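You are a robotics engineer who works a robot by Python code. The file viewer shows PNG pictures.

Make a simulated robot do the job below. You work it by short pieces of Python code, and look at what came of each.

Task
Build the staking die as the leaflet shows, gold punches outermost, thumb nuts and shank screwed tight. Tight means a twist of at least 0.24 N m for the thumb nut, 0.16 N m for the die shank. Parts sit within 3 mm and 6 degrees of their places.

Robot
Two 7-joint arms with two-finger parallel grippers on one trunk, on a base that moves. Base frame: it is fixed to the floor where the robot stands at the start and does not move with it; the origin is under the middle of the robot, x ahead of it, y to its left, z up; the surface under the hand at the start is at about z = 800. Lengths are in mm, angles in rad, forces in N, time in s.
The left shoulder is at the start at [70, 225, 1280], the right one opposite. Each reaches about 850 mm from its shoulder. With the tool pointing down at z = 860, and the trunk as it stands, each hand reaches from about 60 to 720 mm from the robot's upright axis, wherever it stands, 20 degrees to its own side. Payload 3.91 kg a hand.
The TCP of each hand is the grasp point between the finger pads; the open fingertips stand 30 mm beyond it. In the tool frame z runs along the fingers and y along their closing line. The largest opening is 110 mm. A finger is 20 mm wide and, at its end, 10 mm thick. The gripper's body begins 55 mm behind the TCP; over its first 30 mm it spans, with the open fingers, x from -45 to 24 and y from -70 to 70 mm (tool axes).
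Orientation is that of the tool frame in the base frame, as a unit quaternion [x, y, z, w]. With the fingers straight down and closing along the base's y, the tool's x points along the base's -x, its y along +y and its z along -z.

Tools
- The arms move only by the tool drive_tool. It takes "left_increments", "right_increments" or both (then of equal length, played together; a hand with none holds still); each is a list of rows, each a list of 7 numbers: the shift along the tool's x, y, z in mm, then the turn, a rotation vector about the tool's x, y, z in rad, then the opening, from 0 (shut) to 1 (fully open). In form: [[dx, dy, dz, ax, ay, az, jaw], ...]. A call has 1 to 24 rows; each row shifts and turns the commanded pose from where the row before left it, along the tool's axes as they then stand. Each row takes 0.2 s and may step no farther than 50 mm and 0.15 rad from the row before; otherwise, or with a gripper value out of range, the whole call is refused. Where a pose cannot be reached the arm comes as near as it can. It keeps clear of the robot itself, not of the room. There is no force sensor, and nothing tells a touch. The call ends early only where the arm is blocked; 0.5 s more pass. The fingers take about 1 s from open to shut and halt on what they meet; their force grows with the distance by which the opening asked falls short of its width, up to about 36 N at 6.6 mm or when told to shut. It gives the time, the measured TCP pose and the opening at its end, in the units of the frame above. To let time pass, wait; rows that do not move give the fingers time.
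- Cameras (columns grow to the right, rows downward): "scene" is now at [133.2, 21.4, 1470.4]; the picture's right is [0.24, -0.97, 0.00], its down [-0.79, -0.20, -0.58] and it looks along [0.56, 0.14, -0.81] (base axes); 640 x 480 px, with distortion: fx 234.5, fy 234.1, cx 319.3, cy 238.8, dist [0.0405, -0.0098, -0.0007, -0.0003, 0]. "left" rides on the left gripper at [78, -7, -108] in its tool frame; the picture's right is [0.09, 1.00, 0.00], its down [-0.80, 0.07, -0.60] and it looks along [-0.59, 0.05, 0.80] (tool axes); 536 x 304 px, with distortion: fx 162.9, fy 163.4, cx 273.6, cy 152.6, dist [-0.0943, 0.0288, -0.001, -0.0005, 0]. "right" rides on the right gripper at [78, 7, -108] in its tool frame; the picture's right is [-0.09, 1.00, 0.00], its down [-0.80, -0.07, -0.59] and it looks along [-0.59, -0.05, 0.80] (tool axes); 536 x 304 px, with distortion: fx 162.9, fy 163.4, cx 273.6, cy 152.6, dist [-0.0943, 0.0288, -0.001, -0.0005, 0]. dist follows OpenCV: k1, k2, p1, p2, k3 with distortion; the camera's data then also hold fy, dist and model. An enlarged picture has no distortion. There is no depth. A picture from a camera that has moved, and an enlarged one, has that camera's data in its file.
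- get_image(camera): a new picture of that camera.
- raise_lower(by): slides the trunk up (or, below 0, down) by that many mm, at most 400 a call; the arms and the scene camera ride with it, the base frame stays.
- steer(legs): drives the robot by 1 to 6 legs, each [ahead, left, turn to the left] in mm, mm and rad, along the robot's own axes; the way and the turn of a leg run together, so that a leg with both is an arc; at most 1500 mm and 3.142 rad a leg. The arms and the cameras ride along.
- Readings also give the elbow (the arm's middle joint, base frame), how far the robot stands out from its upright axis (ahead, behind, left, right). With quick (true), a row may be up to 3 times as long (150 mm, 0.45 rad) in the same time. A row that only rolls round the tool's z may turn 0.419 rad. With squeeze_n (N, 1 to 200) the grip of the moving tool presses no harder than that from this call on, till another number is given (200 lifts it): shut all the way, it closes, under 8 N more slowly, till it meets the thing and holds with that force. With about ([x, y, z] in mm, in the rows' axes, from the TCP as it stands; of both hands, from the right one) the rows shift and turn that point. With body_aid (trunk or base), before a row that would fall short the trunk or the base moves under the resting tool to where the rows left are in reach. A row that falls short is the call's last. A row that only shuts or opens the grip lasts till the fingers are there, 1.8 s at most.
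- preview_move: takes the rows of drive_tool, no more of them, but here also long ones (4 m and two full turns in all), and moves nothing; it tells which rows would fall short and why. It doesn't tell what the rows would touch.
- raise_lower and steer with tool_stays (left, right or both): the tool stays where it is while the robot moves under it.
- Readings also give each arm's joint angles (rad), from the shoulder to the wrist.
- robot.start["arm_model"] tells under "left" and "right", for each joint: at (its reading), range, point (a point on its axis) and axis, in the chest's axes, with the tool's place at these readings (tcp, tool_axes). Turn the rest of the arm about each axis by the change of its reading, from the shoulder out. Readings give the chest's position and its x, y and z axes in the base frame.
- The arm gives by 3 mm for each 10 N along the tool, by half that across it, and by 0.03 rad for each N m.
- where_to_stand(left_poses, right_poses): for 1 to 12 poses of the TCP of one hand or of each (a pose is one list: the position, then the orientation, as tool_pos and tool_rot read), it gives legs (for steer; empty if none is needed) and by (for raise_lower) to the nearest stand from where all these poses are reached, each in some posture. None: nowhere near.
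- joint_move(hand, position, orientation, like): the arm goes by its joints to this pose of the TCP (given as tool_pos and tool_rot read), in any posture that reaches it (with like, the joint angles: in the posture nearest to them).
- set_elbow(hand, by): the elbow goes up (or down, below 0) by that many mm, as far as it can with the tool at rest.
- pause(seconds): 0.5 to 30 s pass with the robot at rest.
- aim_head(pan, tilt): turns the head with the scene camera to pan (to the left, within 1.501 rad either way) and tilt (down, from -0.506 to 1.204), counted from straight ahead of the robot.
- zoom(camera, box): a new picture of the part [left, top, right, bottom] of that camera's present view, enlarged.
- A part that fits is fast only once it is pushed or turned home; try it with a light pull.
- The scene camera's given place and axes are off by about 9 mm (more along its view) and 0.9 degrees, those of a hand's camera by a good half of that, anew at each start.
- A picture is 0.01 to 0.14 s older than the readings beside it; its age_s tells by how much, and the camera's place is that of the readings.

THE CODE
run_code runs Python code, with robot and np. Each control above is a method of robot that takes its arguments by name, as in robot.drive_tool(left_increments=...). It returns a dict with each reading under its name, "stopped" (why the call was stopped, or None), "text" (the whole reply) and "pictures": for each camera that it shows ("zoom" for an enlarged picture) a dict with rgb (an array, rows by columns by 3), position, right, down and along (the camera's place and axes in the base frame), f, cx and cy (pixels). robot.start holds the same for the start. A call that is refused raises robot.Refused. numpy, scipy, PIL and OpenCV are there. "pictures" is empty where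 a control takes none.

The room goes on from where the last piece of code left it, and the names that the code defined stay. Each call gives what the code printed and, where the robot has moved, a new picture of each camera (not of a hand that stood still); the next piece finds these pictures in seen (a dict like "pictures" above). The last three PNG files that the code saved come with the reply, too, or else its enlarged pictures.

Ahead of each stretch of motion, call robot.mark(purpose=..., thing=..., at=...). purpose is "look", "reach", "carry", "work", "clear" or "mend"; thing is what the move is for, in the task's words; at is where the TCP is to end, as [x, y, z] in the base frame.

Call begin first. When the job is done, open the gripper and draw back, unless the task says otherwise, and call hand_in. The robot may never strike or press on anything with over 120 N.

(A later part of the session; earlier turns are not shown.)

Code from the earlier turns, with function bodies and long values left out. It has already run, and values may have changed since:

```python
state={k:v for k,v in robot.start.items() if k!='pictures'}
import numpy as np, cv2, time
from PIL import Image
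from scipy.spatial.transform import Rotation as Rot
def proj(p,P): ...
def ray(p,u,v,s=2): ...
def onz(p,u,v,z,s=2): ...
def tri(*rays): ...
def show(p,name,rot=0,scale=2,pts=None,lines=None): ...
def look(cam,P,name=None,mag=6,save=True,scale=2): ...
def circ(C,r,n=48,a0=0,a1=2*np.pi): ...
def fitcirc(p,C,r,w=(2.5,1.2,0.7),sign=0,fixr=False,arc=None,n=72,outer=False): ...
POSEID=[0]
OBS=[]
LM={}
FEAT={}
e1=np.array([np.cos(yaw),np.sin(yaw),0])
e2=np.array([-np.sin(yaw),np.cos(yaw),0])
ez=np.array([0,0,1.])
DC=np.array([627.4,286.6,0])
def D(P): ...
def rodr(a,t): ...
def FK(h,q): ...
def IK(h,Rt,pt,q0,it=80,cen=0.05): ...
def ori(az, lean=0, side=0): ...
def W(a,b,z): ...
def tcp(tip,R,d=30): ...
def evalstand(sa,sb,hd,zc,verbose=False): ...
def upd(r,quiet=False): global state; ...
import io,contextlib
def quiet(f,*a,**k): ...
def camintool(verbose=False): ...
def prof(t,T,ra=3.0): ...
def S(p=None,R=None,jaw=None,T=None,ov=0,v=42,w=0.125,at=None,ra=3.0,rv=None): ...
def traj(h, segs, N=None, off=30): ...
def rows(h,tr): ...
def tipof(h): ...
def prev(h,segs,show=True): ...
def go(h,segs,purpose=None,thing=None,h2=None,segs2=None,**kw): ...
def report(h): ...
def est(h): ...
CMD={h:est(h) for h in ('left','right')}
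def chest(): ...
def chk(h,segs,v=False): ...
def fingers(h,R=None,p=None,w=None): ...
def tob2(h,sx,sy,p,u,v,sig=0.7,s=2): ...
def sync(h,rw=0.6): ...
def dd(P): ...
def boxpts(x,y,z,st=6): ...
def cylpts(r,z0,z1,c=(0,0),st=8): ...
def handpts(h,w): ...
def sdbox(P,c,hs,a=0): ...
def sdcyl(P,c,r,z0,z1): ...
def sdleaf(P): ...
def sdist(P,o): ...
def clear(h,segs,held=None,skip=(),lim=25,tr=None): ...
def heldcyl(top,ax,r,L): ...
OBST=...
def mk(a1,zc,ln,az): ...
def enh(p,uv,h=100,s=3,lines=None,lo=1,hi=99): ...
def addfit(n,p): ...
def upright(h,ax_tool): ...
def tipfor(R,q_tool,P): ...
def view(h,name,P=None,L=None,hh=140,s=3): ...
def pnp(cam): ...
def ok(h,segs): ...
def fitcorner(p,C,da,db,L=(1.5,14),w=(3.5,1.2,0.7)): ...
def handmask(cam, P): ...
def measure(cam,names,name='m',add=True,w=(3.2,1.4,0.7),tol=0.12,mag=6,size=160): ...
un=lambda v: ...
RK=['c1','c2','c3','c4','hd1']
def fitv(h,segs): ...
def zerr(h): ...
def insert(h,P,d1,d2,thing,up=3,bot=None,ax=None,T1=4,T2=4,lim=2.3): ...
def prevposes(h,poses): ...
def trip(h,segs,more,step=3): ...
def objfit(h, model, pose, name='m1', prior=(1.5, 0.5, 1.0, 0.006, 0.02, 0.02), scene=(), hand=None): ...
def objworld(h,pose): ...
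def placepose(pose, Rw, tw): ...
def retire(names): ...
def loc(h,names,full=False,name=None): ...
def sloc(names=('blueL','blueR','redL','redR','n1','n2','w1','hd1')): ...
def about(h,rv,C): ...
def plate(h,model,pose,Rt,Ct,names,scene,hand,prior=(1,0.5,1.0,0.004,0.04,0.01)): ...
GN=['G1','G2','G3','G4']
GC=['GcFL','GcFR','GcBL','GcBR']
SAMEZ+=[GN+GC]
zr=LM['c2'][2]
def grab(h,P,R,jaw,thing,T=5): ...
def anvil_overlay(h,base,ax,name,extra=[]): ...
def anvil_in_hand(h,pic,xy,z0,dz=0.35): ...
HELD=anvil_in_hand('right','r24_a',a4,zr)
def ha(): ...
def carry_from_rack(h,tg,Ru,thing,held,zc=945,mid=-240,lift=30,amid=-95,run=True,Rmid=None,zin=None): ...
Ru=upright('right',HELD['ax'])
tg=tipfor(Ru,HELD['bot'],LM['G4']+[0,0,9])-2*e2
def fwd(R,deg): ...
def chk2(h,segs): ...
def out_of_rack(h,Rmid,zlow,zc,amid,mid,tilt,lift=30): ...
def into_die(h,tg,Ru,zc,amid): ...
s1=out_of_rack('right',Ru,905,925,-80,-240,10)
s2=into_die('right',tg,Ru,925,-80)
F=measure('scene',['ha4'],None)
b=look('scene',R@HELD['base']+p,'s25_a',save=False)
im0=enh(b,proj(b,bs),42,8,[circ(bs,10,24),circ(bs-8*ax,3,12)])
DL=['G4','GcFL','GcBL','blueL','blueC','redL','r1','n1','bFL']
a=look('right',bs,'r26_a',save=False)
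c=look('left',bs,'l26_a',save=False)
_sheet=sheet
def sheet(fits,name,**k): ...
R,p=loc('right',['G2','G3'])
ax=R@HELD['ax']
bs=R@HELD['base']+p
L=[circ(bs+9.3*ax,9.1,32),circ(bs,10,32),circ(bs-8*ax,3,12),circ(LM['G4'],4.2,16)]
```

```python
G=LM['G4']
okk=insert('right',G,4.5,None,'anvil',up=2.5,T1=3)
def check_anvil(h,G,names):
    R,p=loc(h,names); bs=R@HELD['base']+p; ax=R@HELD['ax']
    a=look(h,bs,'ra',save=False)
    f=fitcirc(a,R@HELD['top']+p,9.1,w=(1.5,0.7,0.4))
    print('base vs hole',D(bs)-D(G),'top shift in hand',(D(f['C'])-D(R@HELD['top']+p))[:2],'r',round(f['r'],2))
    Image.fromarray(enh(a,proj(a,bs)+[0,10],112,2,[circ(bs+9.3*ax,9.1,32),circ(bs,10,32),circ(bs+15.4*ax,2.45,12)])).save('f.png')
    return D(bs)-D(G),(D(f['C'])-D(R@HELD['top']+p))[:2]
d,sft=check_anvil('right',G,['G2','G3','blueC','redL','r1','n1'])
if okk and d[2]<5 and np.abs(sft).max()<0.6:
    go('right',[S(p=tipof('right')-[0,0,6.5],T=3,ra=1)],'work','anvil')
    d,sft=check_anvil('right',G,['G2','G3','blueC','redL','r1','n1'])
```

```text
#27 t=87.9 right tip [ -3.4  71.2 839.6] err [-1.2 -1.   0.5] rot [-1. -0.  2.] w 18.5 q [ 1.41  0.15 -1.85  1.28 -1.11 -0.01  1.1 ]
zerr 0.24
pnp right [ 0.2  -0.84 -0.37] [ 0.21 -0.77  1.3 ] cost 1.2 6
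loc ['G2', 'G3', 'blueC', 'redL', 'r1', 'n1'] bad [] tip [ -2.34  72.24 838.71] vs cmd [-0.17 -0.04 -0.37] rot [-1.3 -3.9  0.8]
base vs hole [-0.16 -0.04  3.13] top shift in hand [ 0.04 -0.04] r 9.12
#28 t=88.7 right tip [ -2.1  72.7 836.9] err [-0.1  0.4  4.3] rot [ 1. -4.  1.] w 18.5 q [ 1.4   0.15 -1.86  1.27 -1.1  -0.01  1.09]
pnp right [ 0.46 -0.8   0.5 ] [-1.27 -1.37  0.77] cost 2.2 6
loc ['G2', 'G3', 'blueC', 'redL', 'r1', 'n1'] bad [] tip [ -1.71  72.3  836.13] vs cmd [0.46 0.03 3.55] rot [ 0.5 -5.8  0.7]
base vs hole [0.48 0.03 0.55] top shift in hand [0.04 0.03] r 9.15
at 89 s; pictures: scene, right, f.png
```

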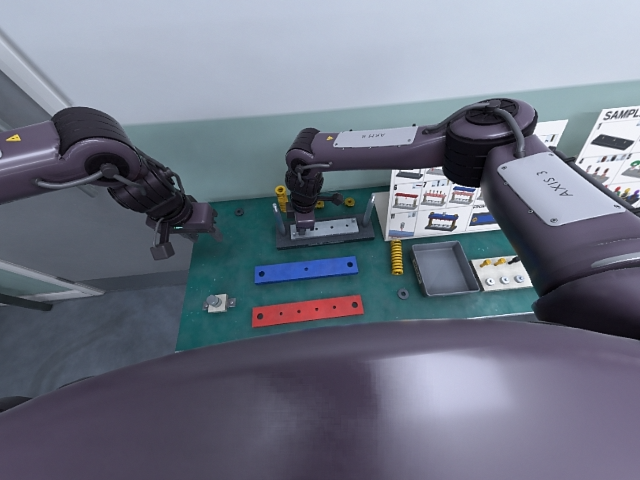

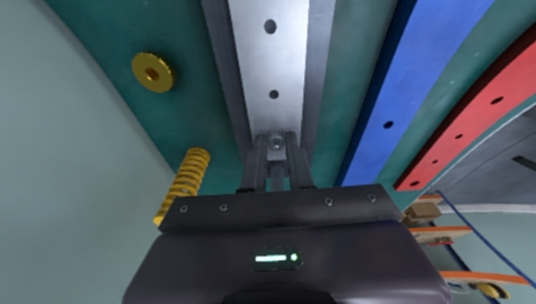

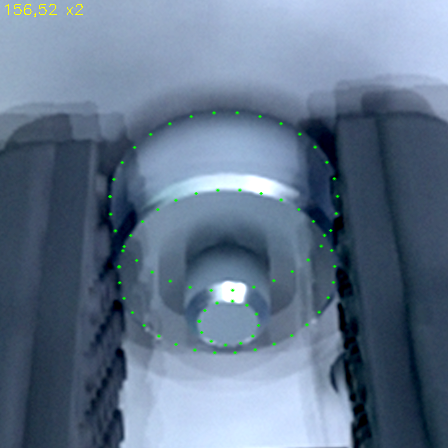

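```python
def leave_die(h,unload,jaw,Rmid,zc=925,amid=-80,mid=-240,tilt=10,lift=30,side=0,wrate=0.125):
    t0=tipof(h); d0=D(t0); n=max(int(np.ceil(abs(mid-d0[1])/30))+3,6); Rm=fwd(Rmid,tilt)
    rot=Rot.from_matrix(Rm@CMD[h][0].T).magnitude()
    return [S(p=t0+[0,0,unload],T=1),S(jaw=jaw,T=1),S(p=t0+[0,0,lift],T=3,ra=1),S(p=t0+[0,0,max(zc-t0[2],lift)],at=4,T=6),S(p=W(amid,d0[1]+side,max(zc,t0[2]+lift)),at=4,T=7),S(p=W(amid,mid,zc),at=8,T=n),S(R=Rm,at=8,T=max(n,np.ceil(rot/wrate+1.5)),ra=1.5)]
def to_rack(h,tg,R,zlow=905,amid=-80,tilt=10):
    d0=D(tipof(h)); dg=D(tg); n=int(np.ceil(abs(dg[1]-d0[1])/28))+3
    return [S(p=W(amid,dg[1],d0[2]),T=n),S(p=W(amid,dg[1],zlow),at=0,T=6),S(R=fwd(R,tilt),at=0,T=n-1,ra=1.5),S(p=np.r_[tg[:2],zlow],at=n-7,T=9),S(R=R,at=n-3,T=6),S(p=tg,at=n-1,T=5,ra=2)]
OBST['A4']=('c',D(G)[:2],10,831,847); GN.remove('G4')
Ra=ori(-88,6); a3=LM['a3']
s1=leave_die('right',3.5,32,Ra); print(fitv('right',s1)); clear('right',s1,lim=25,skip=('table',))
go('right',ok('right',s1),'clear','anvil')
s2=to_rack('right',np.r_[a3[:2],zr+38],Ra); print(fitv('right',s2),chk2('right',s2)); clear('right',s2,lim=30)
trip('right',s2,[(Ra,a3-[0,0,12]),(Ra,a3+[0,0,25]),(fwd(Ra,10),W(-120,-480,905)),(fwd(Ra,10),W(-80,-380,905)),(fwd(Ra,10),W(-80,-240,925)),(Ra,W(-80,24,925)),(Ra,W(0,24,835))])
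go('right',ok('right',s2),'reach','anvil')
R,p=loc('right',RK)
a=look('right',a3,'ra0',save=False); f=fitcirc(a,np.r_[a3[:2],zr+9.3],9.1,w=(1.6,0.7,0.4)); print(D(f['C'])-D(a3),f['r'],f['med']); sheet([f],'m1')
```

```text
(22, np.float64(28.3), np.float64(0.014))
clearance [(-5.9, 'finger', 'A4', 2), (0.6, 'finger', 'grey', 1), (8.0, 'finger', 'dowL', 2), (11.1, 'finger', 'base', 1), (13.0, 'body', 'postL', 7)]
#29 t=94.0 right tip [ -80.  -243.2  926.1] err [ 0.2 -3.4  1.1] rot [4. 6. 1.] w 32.5 q [ 1.58  1.33 -1.82  2.11 -1.16 -0.15  0.69]
(17, np.float64(35.7), np.float64(0.048)) (np.float64(0.31), 0, np.float64(0.08), array([ 1.05,  1.76, -1.61,  1.67, -1.03,  0.14, -0.12]))
clearance [(13.5, 'finger', 'p3', 17), (25.6, 'finger', 'a3', 17), (27.8, 'finger', 'p2', 17)]
13 every row is in reach
#30 t=98.3 right tip [-221.8 -507.1  855.8] err [ 0.5 -0.4  0.2] rot [4. 3. 2.] w 32.5 q [ 1.42  1.79 -1.87  1.66 -1.14  0.1  -0.18]
pnp right [ 0.78 -1.06 -0.96] [-1.79 -1.05  0.49] cost 3.4 5
loc ['c2', 'c3', 'hd1', 'hd2', 'ha4'] bad ['c4'] tip [-221.28 -507.82  854.47] vs cmd [ 0.91 -0.98 -1.13] rot [1.3 2.2 1.2]
[ 0.34 -0.06 -6.07] 9.190751298935366 0.02716153219178441
at 98 s; pictures: scene, right, m1.png
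```

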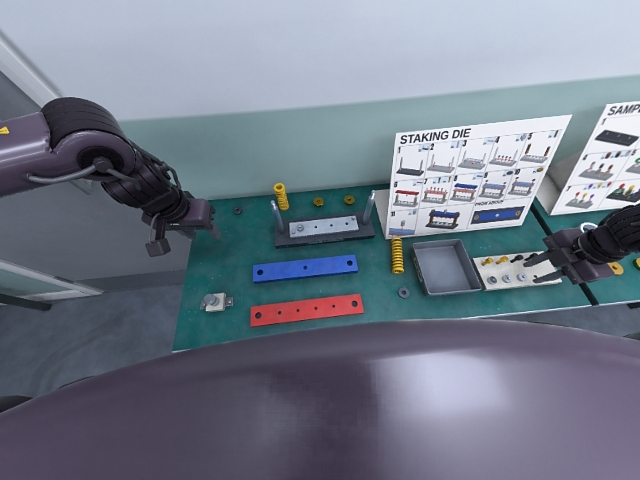

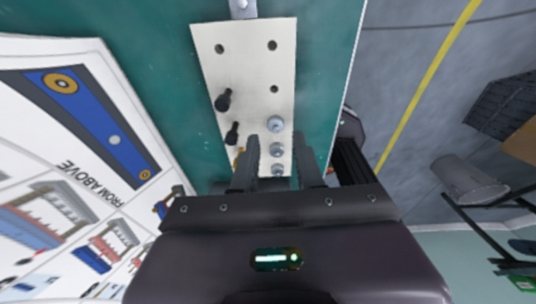

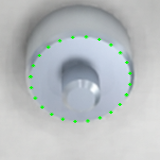

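```python
def pick_anvil(nm,C,Ra):
    global HELD
    sync('right',1.0)
    grab('right',np.r_[C[:2],zr+2.4],Ra,29,'anvil')
    loc('right',RK)
    look('right',np.r_[C[:2],zr+8],'ra1',save=False)
    HELD=anvil_in_hand('right','ra1',C,zr,dz=0.1)
    LM['h'+nm]=np.r_[C[:2],zr]; FEAT['h'+nm]=dict(r=4.35,outer=True); RK.append('h'+nm); SAMEZ[3].append('h'+nm)
    retire([nm]); OBST.pop(nm); sync('right',0.5)
    assert 17.5<state['right_gripper_width']<19.5
def carry_anvil(G,Rplace,names,back,Rmid=None):
    R0=CMD['right'][0]; CMD_=CMD['right']; a=Rplace@HELD['ax']; Ru=Rot.from_rotvec(np.cross(a,ez)).as_matrix()@Rplace
    tg=tipfor(Ru,HELD['bot'],G+[0,0,7])+back*e2
    s1=out_of_rack('right',Ru if Rmid is None else Rmid,905,925,-80,-240,10)
    print(fitv('right',s1),chk2('right',s1)); clear('right',s1,ha(),lim=20,skip=('rack','table'))
    trip('right',s1,[(Ru,W(-80,D(tg)[1],925)),(Ru,tg),(Ru,tg-[0,0,20])])
    go('right',ok('right',s1),'carry','anvil')
    s2=into_die('right',tg,Ru,925,-80); print(fitv('right',s2)); clear('right',s2,ha(),lim=20)
    return s2
def at_hole(G,names):
    R,p=loc('right',names); bs=R@HELD['base']+p; ax=R@HELD['ax']
    a=look('right',bs,'ra',save=False); f=fitcirc(a,R@HELD['top']+p,9.1,w=(1.5,0.7,0.4))
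    print('stem end',D(R@HELD['bot']+p)-D(G),D(DC+ax*1000),'top shift in hand',(D(f['C'])-D(R@HELD['top']+p))[:2])
    Image.fromarray(enh(a,proj(a,bs),112,2,[circ(bs+9.3*ax,9.1,32),circ(bs,10,32),circ(bs+15.4*ax,2.45,12),circ(G,4.2,16)])).save('f.png')
pick_anvil('a3',f['C'],Ra)
G=LM['G3']; s2=carry_anvil(G,Ra,None,-1)
go('right',ok('right',s2),'carry','anvil')
at_hole(G,['G1','G2','blueC','blueR','r2','r3','n1','n2'])
```

```text
#31 t=100.5 right tip [-223.9 -506.9  821.4] err [-2.1  0.1  1.4] rot [-2. -2.  1.] w 18.2 q [ 1.37  1.74 -1.95  1.63 -1.01  0.1  -0.16]
pnp right [ 0.44 -0.13  0.31] [-0.42 -1.17  0.88] cost 0.8 4
loc ['c2', 'hd1', 'hd2', 'ha4'] bad [] tip [-222.07 -506.64  820.99] vs cmd [-0.23  0.26  0.99] rot [-3.1 -2.1  3.2]
anvil top in tool [-0.34 -0.04 24.  ] r 9.16 med 0.027 shift [-0.19 -0.01]
(19, np.float64(35.7), np.float64(0.048)) (np.float64(0.2), 17, np.float64(0.08), array([ 1.33,  1.31, -1.51,  2.1 , -1.26, -0.19,  0.71]))
clearance [(14.3, 'finger', 'p3', 2), (18.8, 'held', 'a2', 1), (19.4, 'finger', 'a2', 2)]
10 every row is in reach
#32 t=105.2 right tip [ -79.5 -241.6  925.8] err [ 0.3 -1.7  0.8] rot [ 4. -4.  2.] w 18.2 q [ 1.46  1.33 -1.68  2.11 -1.2  -0.17  0.69]
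(16, np.float64(29.7), np.float64(0.017))
clearance [(7.0, 'held', 'grey', 16), (17.3, 'finger', 'grey', 16), (17.5, 'held', 'base', 16)]
#33 t=109.3 right tip [ -1.3  23.2 851.5] err [ 0.7 -1.1  1.6] rot [ 4. -0. -4.] w 18.2 q [ 1.47  0.28 -1.88  1.4  -1.13  0.    1.1 ]
pnp right [-0.51  0.39 -0.02] [-1.64 -3.   -1.26] cost 3.3 7
loc ['G1', 'G2', 'blueC', 'blueR', 'r2', 'r3', 'n1'] bad [] tip [ -1.14  23.89 851.16] vs cmd [ 0.87 -0.24  1.32] rot [ 2.5 -1.3 -4.8]
stem end [ 0.89 -1.22  8.32] [  -1.63   -2.27 1000.  ] top shift in hand [ 0.04 -0.  ]
at 109 s; pictures: scene, right, f.png
```

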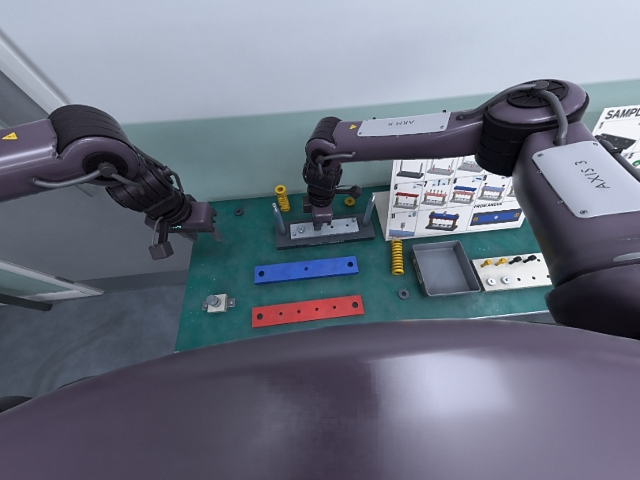

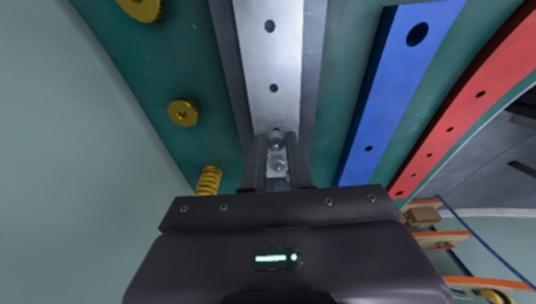

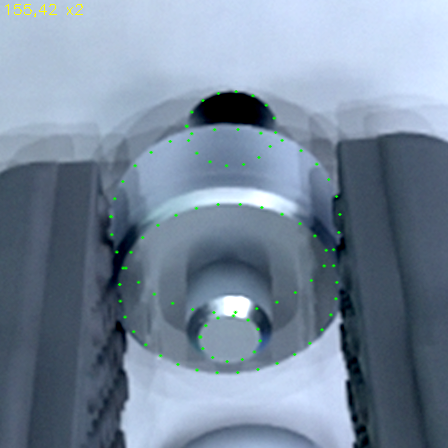

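```python
def seat_anvil(G,names):
    okk=insert('right',G,4.5,None,'anvil',up=2.5,T1=3)
    d,sft=check_anvil('right',G,names)
    assert okk and d[2]<5 and np.abs(sft).max()<0.6
    go('right',[S(p=tipof('right')-[0,0,6],T=3,ra=1)],'work','anvil')
    d,sft=check_anvil('right',G,names); return d
d=seat_anvil(G,['G1','G2','blueC','r2','n1'])
OBST['A3']=('c',D(G)[:2],10,831,847); GN.remove('G3')
# next: anvil a1 for the right-hand holes, camera on the left
a1=LM['a1']; Ra=ori(75,8)
s1=leave_die('right',3,32,ori(-5,3)); print(fitv('right',s1),chk2('right',s1)); clear('right',s1,lim=30,skip=('table',))
```

```text
#34 t=110.7 right tip [ -2.7  24.9 838.3] err [-0.7 -0.2 -0.1] rot [ 1. -1.  1.] w 18.2 q [ 1.44  0.27 -1.89  1.38 -1.11 -0.01  1.09]
zerr -0.04
pnp right [-0.49 -0.19 -0.45] [ 0.31 -1.14 -0.07] cost 1.4 5
loc ['G1', 'G2', 'blueC', 'r2', 'n1'] bad [] tip [ -2.31  25.11 837.91] vs cmd [-0.3  -0.02 -0.43] rot [ 1.  -0.4  0.5]
base vs hole [-0.3  -0.02  3.07] top shift in hand [0.01 0.02] r 9.18
#35 t=111.5 right tip [ -3.   24.5 835.5] err [-1.  -0.7  3.1] rot [ 3. -2.  1.] w 18.2 q [ 1.44  0.26 -1.89  1.37 -1.1  -0.01  1.08]
pnp right [ 0.08 -0.09  0.86] [ 0.13 -1.07  0.76] cost 1.3 5
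loc ['G1', 'G2', 'blueC', 'r2', 'n1'] bad [] tip [ -2.35  25.27 835.06] vs cmd [-0.34  0.13  2.72] rot [ 2.8 -2.9  0.1]
base vs hole [-0.33  0.14  0.22] top shift in hand [-0.    0.02] r 9.19
(22, np.float64(29.3), np.float64(0.117)) (np.float64(0.28), 21, np.float64(0.11), array([ 1.82,  1.16, -2.1 ,  2.08, -1.18, -0.15, -0.61]))
clearance [(-5.6, 'finger', 'A3', 2), (0.6, 'finger', 'grey', 1), (11.1, 'finger', 'base', 1), (26.7, 'cam', 'postR', 1), (27.9, 'finger', 'A4', 2)]
at 112 s; pictures: scene, right, f.png
```

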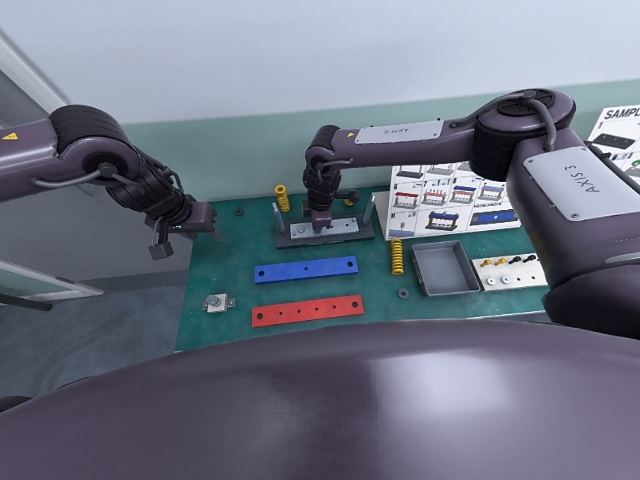

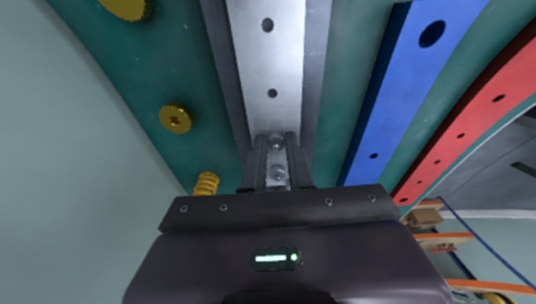

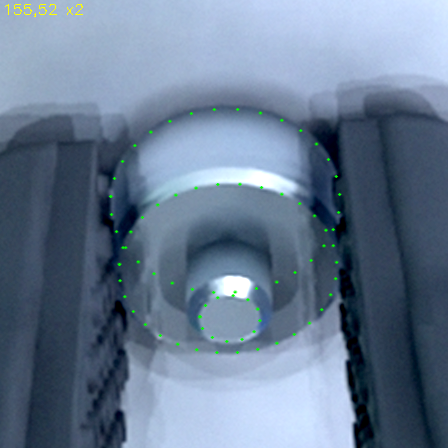

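```python
tb=tri(ray('s15_spr',850,364),ray('s0_spr',687,235)); tf=tri(ray('s15_spr',1030,950),ray('s0_spr',677,733)); print(D(tb[0]),tb[1],D(tf[0]),tf[1])
zt=(tb[0][2]+tf[0][2])/2
cs=[D(onz('s0_spr',u,v,zt)) for u,v in ((678,225),(1216,262),(1267,800),(665,742))]; print(np.round(cs))
cs=np.array(cs); OBST['tray']=('b',(cs[:,0].mean(),cs[:,1].mean(),(800+zt)/2),(np.ptp(cs[:,0])/2,np.ptp(cs[:,1])/2,(zt-800)/2))
go('right',ok('right',s1),'clear','anvil')
a2=LM['a2']; Ra=ori(72,8)
s2=to_rack('right',np.r_[a2[:2],zr+38],Ra); print(fitv('right',s2),chk2('right',s2)); clear('right',s2,lim=30)
trip('right',s2,[(Ra,a2-[0,0,12]),(Ra,a2+[0,0,25]),(fwd(Ra,10),W(-120,-440,905)),(fwd(Ra,10),W(-80,-380,905)),(fwd(Ra,10),W(-80,-240,925)),(ori(90,8),W(-80,-72,925)),(ori(90,8),W(0,-72,835))])
```

```text
[ -97.15 -246.64  838.62] [1.71, 1.71] [-239.7  -245.44  835.79] [1.11, 1.11]
[[ -95. -243.  837.]
 [ -94. -386.  837.]
 [-245. -382.  837.]
 [-244. -242.  837.]]
#36 t=117.1 right tip [ -79.  -241.2  925.3] err [ 1.1 -1.2  0.3] rot [-2.  3.  3.] w 32.3 q [ 1.92  1.15 -2.18  2.1  -1.17 -0.12 -0.59]
(16, np.float64(34.4), np.float64(0.142)) (np.float64(0.21), 7, np.float64(0.12), array([ 1.16,  1.74, -1.66,  1.93, -1.14, -0.23, -2.65]))
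clearance [(11.9, 'finger', 'p2', 16), (25.5, 'finger', 'a2', 16), (27.1, 'finger', 'p3', 16), (29.4, 'finger', 'a1', 16)]
13 every row is in reach
at 117 s; pictures: scene, right
```

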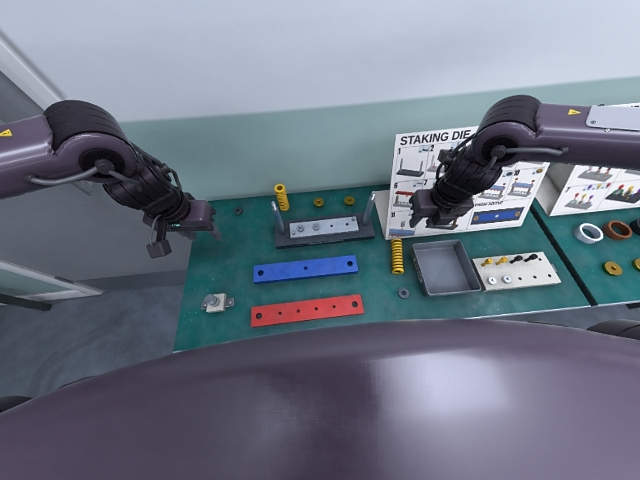

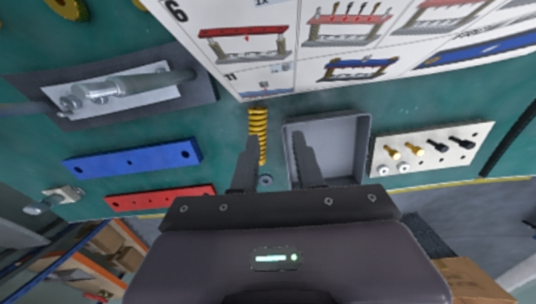

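```python
quiet(loc,'right',['w1','redR','r4','n2','bFR','blueR','blueC','G1','c1','hd1']); look('right',W(-120,-203,816),'r36_spr',mag=4.5,save=False)
go('right',ok('right',s2),'reach','anvil')
R,p=loc('right',RK)
a=look('right',a2,'ra0',save=False); f=fitcirc(a,np.r_[a2[:2],zr+9.3],9.1,w=(1.6,0.7,0.4)); print(D(f['C'])-D(a2),f['r'],f['med'])
assert abs(f['r']-9.15)<0.2 and np.abs(D(f['C'])-D(a2))[:2].max()<1
pick_anvil('a2',f['C'],Ra)
G=LM['G1']; s2=carry_anvil(G,ori(90,8),None,1.5,Rmid=ori(80,8))
go('right',ok('right',s2),'carry','anvil')
at_hole(G,['G2','GcFR','GcBR','blueC','blueR','redR','r4','r3','n1','n2','bFR','w1'])
```

```text
#37 t=121.5 right tip [-219.4 -467.1  855.5] err [ 2.5 -0.4 -0.1] rot [0. 0. 4.] w 32.3 q [ 1.55  1.76 -2.02  1.92 -1.19 -0.28 -2.7 ]
pnp right [-0.41  0.04  0.8 ] [ 0.24 -1.87 -0.76] cost 3.8 4
loc ['c1', 'c2', 'c4', 'ha3'] bad ['hd1'] tip [-220.12 -467.72  854.6 ] vs cmd [ 1.77 -0.98 -0.99] rot [1.  0.6 4.3]
[ 0.21 -0.86 -6.06] 9.184010258855336 0.02986442445852866
#38 t=123.6 right tip [-222.9 -469.1  821.6] err [-1.1 -1.6  1.6] rot [ 2.  4. -4.] w 18.0 q [ 1.49  1.69 -2.09  1.86 -1.05 -0.27 -2.69]
pnp right [-0.33  0.17  0.02] [0.22 1.09 1.13] cost 0.3 2
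loc ['c1', 'c4'] bad [] tip [-222.   -467.56  820.62] vs cmd [-0.32  0.03  0.62] rot [ 3.6  6.5 -5.4]
anvil top in tool [-1.07  0.04 23.71] r 9.2 med 0.068 shift [-0.3  -0.18]
(18, np.float64(34.6), np.float64(0.048)) (np.float64(0.08), 14, np.float64(0.11), array([ 1.69,  1.06, -1.95,  2.09, -1.34, -0.28, -1.94]))
clearance [(12.5, 'finger', 'p2', 1), (15.7, 'finger', 'a1', 1), (19.2, 'held', 'a1', 1)]
9 every row is in reach
#39 t=127.7 right tip [ -80.2 -238.6  923.9] err [-0.2  1.6 -1.1] rot [-5. -2. -3.] w 18.0 q [ 1.72  1.06 -1.99  2.11 -1.33 -0.29 -1.92]
(13, np.float64(28.8), np.float64(0.033))
clearance [(7.1, 'held', 'grey', 13), (12.9, 'finger', 'dowR', 13), (14.5, 'held', 'dowR', 13), (16.6, 'finger', 'grey', 13), (17.6, 'held', 'base', 13), (18.0, 'body', 'postR', 9)]
#40 t=131.1 right tip [ -2.9 -68.9 846.7] err [-1.3  0.7 -2.8] rot [-2. -1. -0.] w 18.0 q [ 1.63  0.27 -2.14  1.47 -1.16  0.06 -1.94]
pnp right [-1.09  0.13  0.23] [-0.28  1.8   0.44] cost 4.5 7
loc ['G2', 'blueR', 'redR', 'r4', 'w1', 'n1', 'n2'] bad [] tip [ -2.   -68.41 847.62] vs cmd [-0.37  1.06 -1.85] rot [-2.5 -1.  -0.3]
stem end [-0.37  2.53  5.15] [  -0.58    2.6  1000.  ] top shift in hand [-0.2   0.08]
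at 131 s; pictures: scene, right, f.png
```

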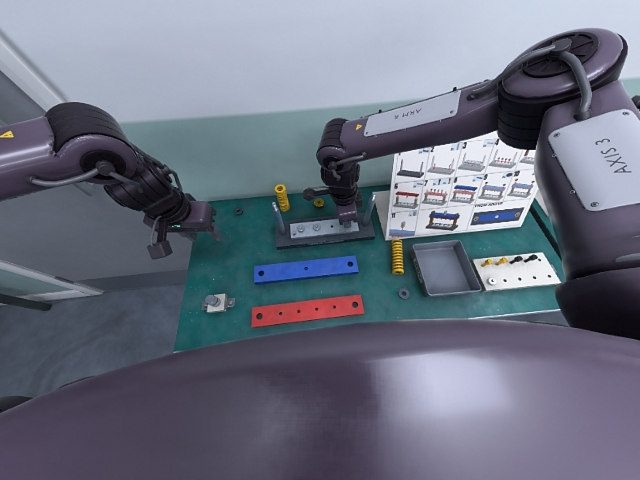

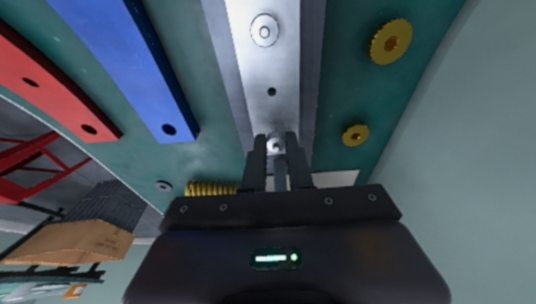

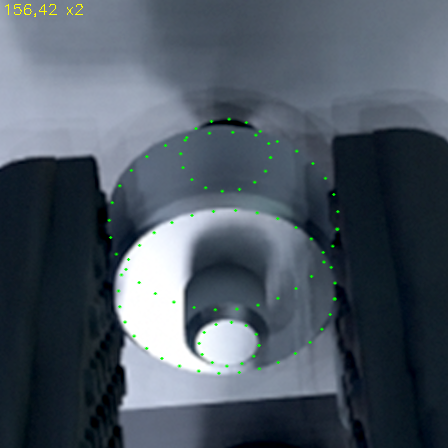

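```python
v=('right',POSEID[0])
OBS[:]=[o for o in OBS if not(o['n'] in GN+GC and o['p']['view'][1]>=27)]
pnp('right'); F=measure('right',['G2'],None,add=False); quiet(sloc); F2=measure('scene',['G2','GcFR','GcFL'],None,add=False,w=(1.5,1,0.7))
sh=np.mean([f['C']-LM[f['n']] for f in F+F2 if f['ok'] and f['n']!='GcFL'],0); print(sh@e1,sh@e2)
G=LM['G1']+sh
d=seat_anvil(G,['blueR','redR','r4','n1','n2'])
```

```text
pnp right [-1.12  0.03  0.31] [0.13 1.64 0.36] cost 2.0 6
r G2      [ -1.74 -23.41 831.54] d [-0.03 -0.27] r 4.26 med 0.01 
s G2      [ -1.69 -23.28 831.54] d [ 0.02 -0.14] r 4.22 med 0.06 
s GcFR    [ -26.54 -103.4   831.52] d [-0.52 -0.3 ] r 6.00 med 0.13 
s GcFL    [-27.33 104.62 831.56] d [-0.04  0.04] r 6.00 med 0.15 
-0.17428665062277165 -0.23653674859435506
#41 t=132.6 right tip [ -1.6 -71.5 838.3] err [ 0.2 -0.2  0.3] rot [-2. -1.  0.] w 18.0 q [ 1.62  0.27 -2.15  1.45 -1.14  0.05 -1.95]
zerr 0.63
pnp right [-0.21 -1.53 -0.71] [0.39 0.05 0.85] cost 2.8 5
loc ['blueR', 'redR', 'r4', 'n2', 'n1'] bad [] tip [ -1.46 -71.79 838.16] vs cmd [ 0.34 -0.58  0.19] rot [-2.4 -0.9 -0.2]
base vs hole [ 0.34 -0.59  3.69] top shift in hand [-0.17  0.08] r 9.21
#42 t=133.5 right tip [ -1.5 -71.4 835.3] err [ 0.2 -0.1  3.3] rot [-2. -4.  0.] w 18.0 q [ 1.61  0.26 -2.15  1.45 -1.13  0.04 -1.95]
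pnp right [ 0.8   0.18 -0.32] [0.46 0.91 0.73] cost 1.0 5
loc ['blueR', 'redR', 'r4', 'n1', 'n2'] bad [] tip [ -1.72 -72.03 834.71] vs cmd [ 0.08 -0.83  2.74] rot [-0.7 -2.8  0. ]
base vs hole [ 0.09 -0.83  0.24] top shift in hand [-0.29  0.06] r 9.22
at 134 s; pictures: scene, right, f.png
```

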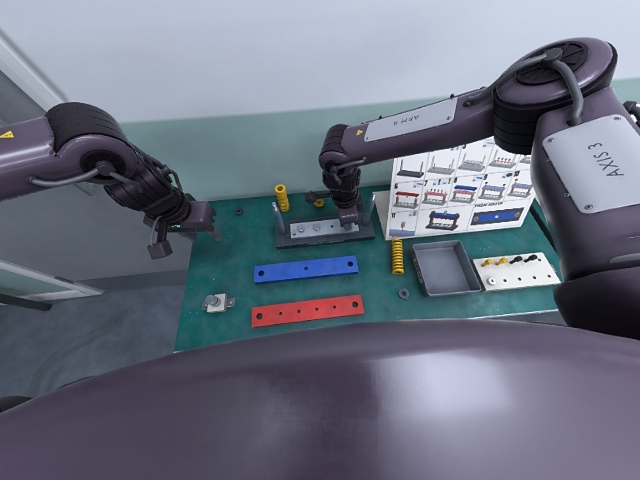

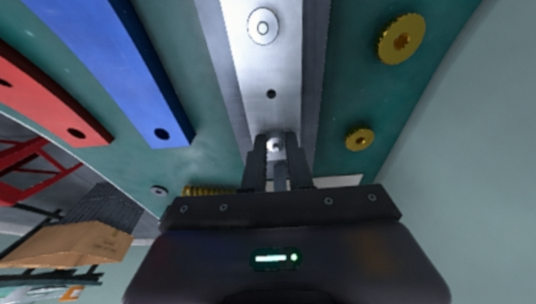

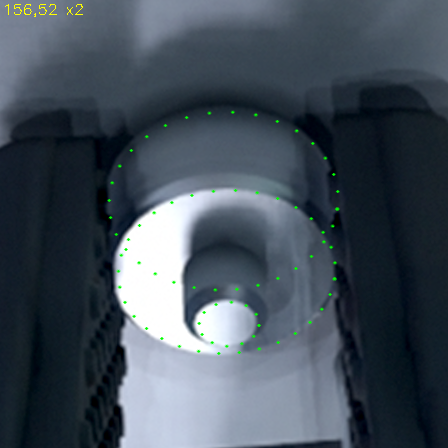

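```python
OBST['A1']=('c',D(G)[:2],10,831,847); GN.remove('G1')
def safe(h,segs,held=None,skip=(),mn=5,ign=()):
    buf=io.StringIO()
    with contextlib.redirect_stdout(buf): clear(h,segs,held,lim=22,skip=skip)
    L=eval(buf.getvalue()[len('clearance '):]); print(fitv(h,segs),L)
    bad=[x for x in L if x[0]<mn and x[3]>3 and (x[1],x[2]) not in ign]
    assert not bad,bad
    return ok(h,segs)
Ra=ori(72,4); a1=LM['a1']
s1=leave_die('right',2.7,32,ori(75,2),side=8,zc=920,amid=-85,tilt=14)
go('right',safe('right',s1,skip=('table',),mn=9),'clear','anvil')
s2=to_rack('right',np.r_[a1[:2],zr+38],Ra,tilt=12); print(chk2('right',s2))
trip('right',s2,[(Ra,a1-[0,0,12]),(Ra,a1+[0,0,25]),(fwd(Ra,10),W(-120,-400,905)),(fwd(Ra,10),W(-80,-340,905)),(fwd(Ra,10),W(-80,-240,925)),(ori(90,4),W(-80,-24,925)),(ori(90,4),W(0,-24,835))])
go('right',safe('right',s2,mn=9),'reach','anvil')
R,p=loc('right',RK)
a=look('right',a1,'ra0',save=False); f=fitcirc(a,np.r_[a1[:2],zr+9.3],9.1,w=(1.6,0.7,0.4)); print(D(f['C'])-D(a1),f['r'],f['med'])
assert abs(f['r']-9.15)<0.2 and np.abs(D(f['C'])-D(a1))[:2].max()<1.2
pick_anvil('a1',f['C'],Ra)
G=LM['G2']; s2=carry_anvil(G,ori(90,4),None,0,Rmid=ori(80,2))
go('right',safe('right',s2,ha(),mn=6),'carry','anvil')
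at_hole(G,['blueC','blueR','redR','r4','r3','r2','n1','n2','bFR'])
```

```text
(17, np.float64(29.9), np.float64(0.051)) [(-5.8, 'finger', 'A1', 2), (-0.2, 'finger', 'grey', 1), (9.6, 'finger', 'dowR', 2), (10.3, 'finger', 'base', 1), (16.4, 'body', 'postR', 4)]
#43 t=137.6 right tip [ -83.1 -242.1  921.1] err [ 1.9 -2.1  1.1] rot [-2. -1.  2.] w 31.8 q [ 1.85  1.22 -2.16  2.2  -1.13 -0.32 -1.97]
(np.float64(0.28), 10, np.float64(0.12), array([ 1.15,  1.74, -1.67,  2.01, -1.11, -0.21, -2.59]))
12 every row is in reach
(14, np.float64(34.9), np.float64(0.058)) [(12.0, 'finger', 'p1', 14)]
#44 t=141.3 right tip [-220.9 -427.4  857.4] err [ 0.7 -0.4  1.8] rot [-1.  3.  3.] w 31.8 q [ 1.56  1.77 -2.02  2.01 -1.19 -0.25 -2.63]
pnp right [0.44 0.55 0.25] [-1.1  -0.94 -0.08] cost 1.0 3
loc ['c1', 'c4', 'ha2'] bad [] tip [-220.18 -427.85  858.04] vs cmd [ 1.3  -0.82  2.45] rot [-0.3  0.7  3.3]
[ 0.03 -0.74 -6.06] 9.209316982496496 0.02656477507659094
#45 t=143.4 right tip [-221.6 -427.4  819. ] err [-0.1  0.3 -1. ] rot [3. 1. 2.] w 18.5 q [ 1.49  1.7  -2.1   1.94 -1.02 -0.26 -2.65]
pnp right [-0.36  0.48 -0.28] [ 1.19  0.63 -0.56] cost 0.5 2
loc ['c1', 'c4'] bad [] tip [-221.25 -428.31  818.61] vs cmd [ 0.2  -0.54 -1.38] rot [2.2 1.5 2.3]
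anvil top in tool [-0.17 -0.01 21.61] r 9.31 med 0.087 shift [ 0.32 -0.16]
(16, np.float64(35.6), np.float64(0.048)) (np.float64(0.13), 13, np.float64(0.11), array([ 1.52,  1.19, -1.74,  2.11, -1.32, -0.28, -2.07]))
clearance [(12.0, 'finger', 'p1', 1)]
9 every row is in reach
#46 t=147.1 right tip [ -81.1 -239.2  924.3] err [-1.1  0.7 -0.7] rot [ 4. -1. -3.] w 18.5 q [ 1.62  1.2  -1.87  2.13 -1.27 -0.27 -2.06]
(15, np.float64(27.6), np.float64(0.026))
clearance [(7.0, 'held', 'grey', 15), (15.3, 'finger', 'grey', 15), (17.5, 'held', 'base', 15)]
(15, np.float64(27.6), np.float64(0.026)) [(7.0, 'held', 'grey', 15), (15.3, 'finger', 'grey', 15), (17.5, 'held', 'base', 15)]
#47 t=151.0 right tip [ -0.8 -22.2 845.3] err [ 0.7  1.4 -2.2] rot [-3. -6. -3.] w 18.2 q [ 1.61  0.2  -2.11  1.42 -1.11  0.08 -1.9 ]
pnp right [-0.33 -0.48 -0.04] [1.5  1.44 0.55] cost 1.0 7
loc ['blueC', 'blueR', 'redR', 'r4', 'r3', 'n1', 'n2'] bad [] tip [ -1.5  -22.73 846.05] vs cmd [ 0.2   0.81 -1.41] rot [-1.  -4.2 -3.8]
stem end [0.24 0.79 5.59] [ -4.01   1.59 999.99] top shift in hand [0.07 0.11]
at 151 s; pictures: scene, right, f.png
```

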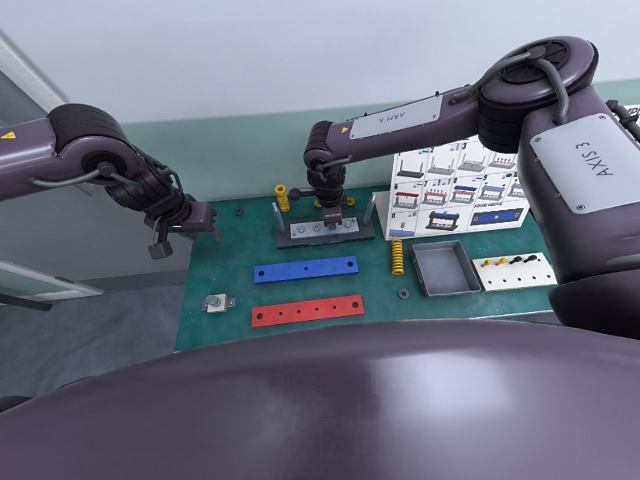

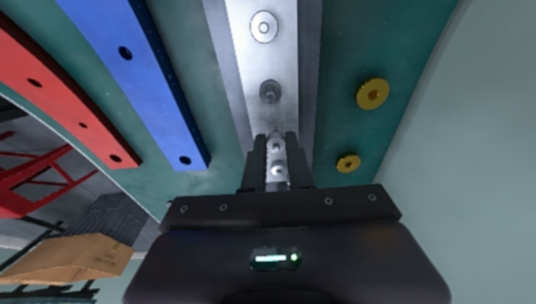

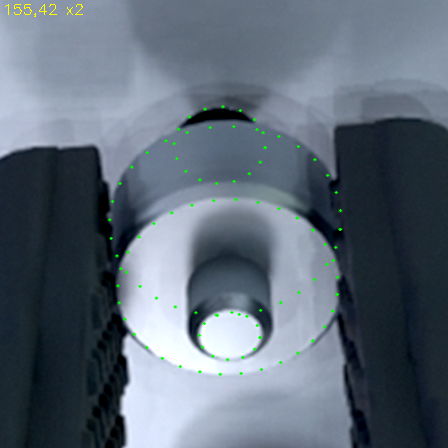

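```python
quiet(sloc); F2=measure('scene',['GcFR','GcFL'],None,add=False,w=(1.5,1,0.7))
G=LM['G2']-0.15*e1-0.25*e2
d=seat_anvil(G,['blueC','blueR','redR','r4','n1','n2'])
OBST['A2']=('c',D(G)[:2],10,831,847)
show('r25_spr','a');show('r36_spr','b');show('s25_spr','c',scale=1.6)
```

```text
s GcFR    [ -26.51 -103.41  831.52] d [-0.49 -0.31] r 6.00 med 0.11 
s GcFL    [-27.36 104.71 831.56] d [-0.06  0.13] r 6.00 med 0.16 
#48 t=152.5 right tip [ -2.6 -24.1 837.9] err [-0.6 -0.2  1.9] rot [-3.  5.  2.] w 18.2 q [ 1.59  0.2  -2.12  1.4  -1.1   0.08 -1.92]
zerr 1.45
pnp right [ 0.19  0.38 -0.51] [-0.28 -0.62 -1.55] cost 1.5 6
loc ['blueC', 'blueR', 'redR', 'r4', 'n1', 'n2'] bad [] tip [ -2.31 -24.7  836.47] vs cmd [-0.46 -0.91  0.51] rot [-2.7  5.4  0.5]
base vs hole [-0.46 -0.91  4.01] top shift in hand [0.   0.07] r 9.23
#49 t=153.1 right tip [ -2.1 -25.1 832.1] err [-0.1 -1.3  2.1] rot [-2.  4.  0.] w 18.2 q [ 1.58  0.19 -2.12  1.39 -1.1   0.08 -1.92]
pnp right [-1.56  0.02 -0.41] [0.35 2.33 0.42] cost 2.2 6
loc ['blueC', 'blueR', 'redR', 'r4', 'n1', 'n2'] bad [] tip [ -2.31 -24.72 832.58] vs cmd [-0.46 -0.93  2.62] rot [-1.6  4.6 -0.1]
base vs hole [-0.47 -0.93  0.12] top shift in hand [-0.09  0.09] r 9.23
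at 153 s; pictures: scene, right, a.png, b.png, c.png
```

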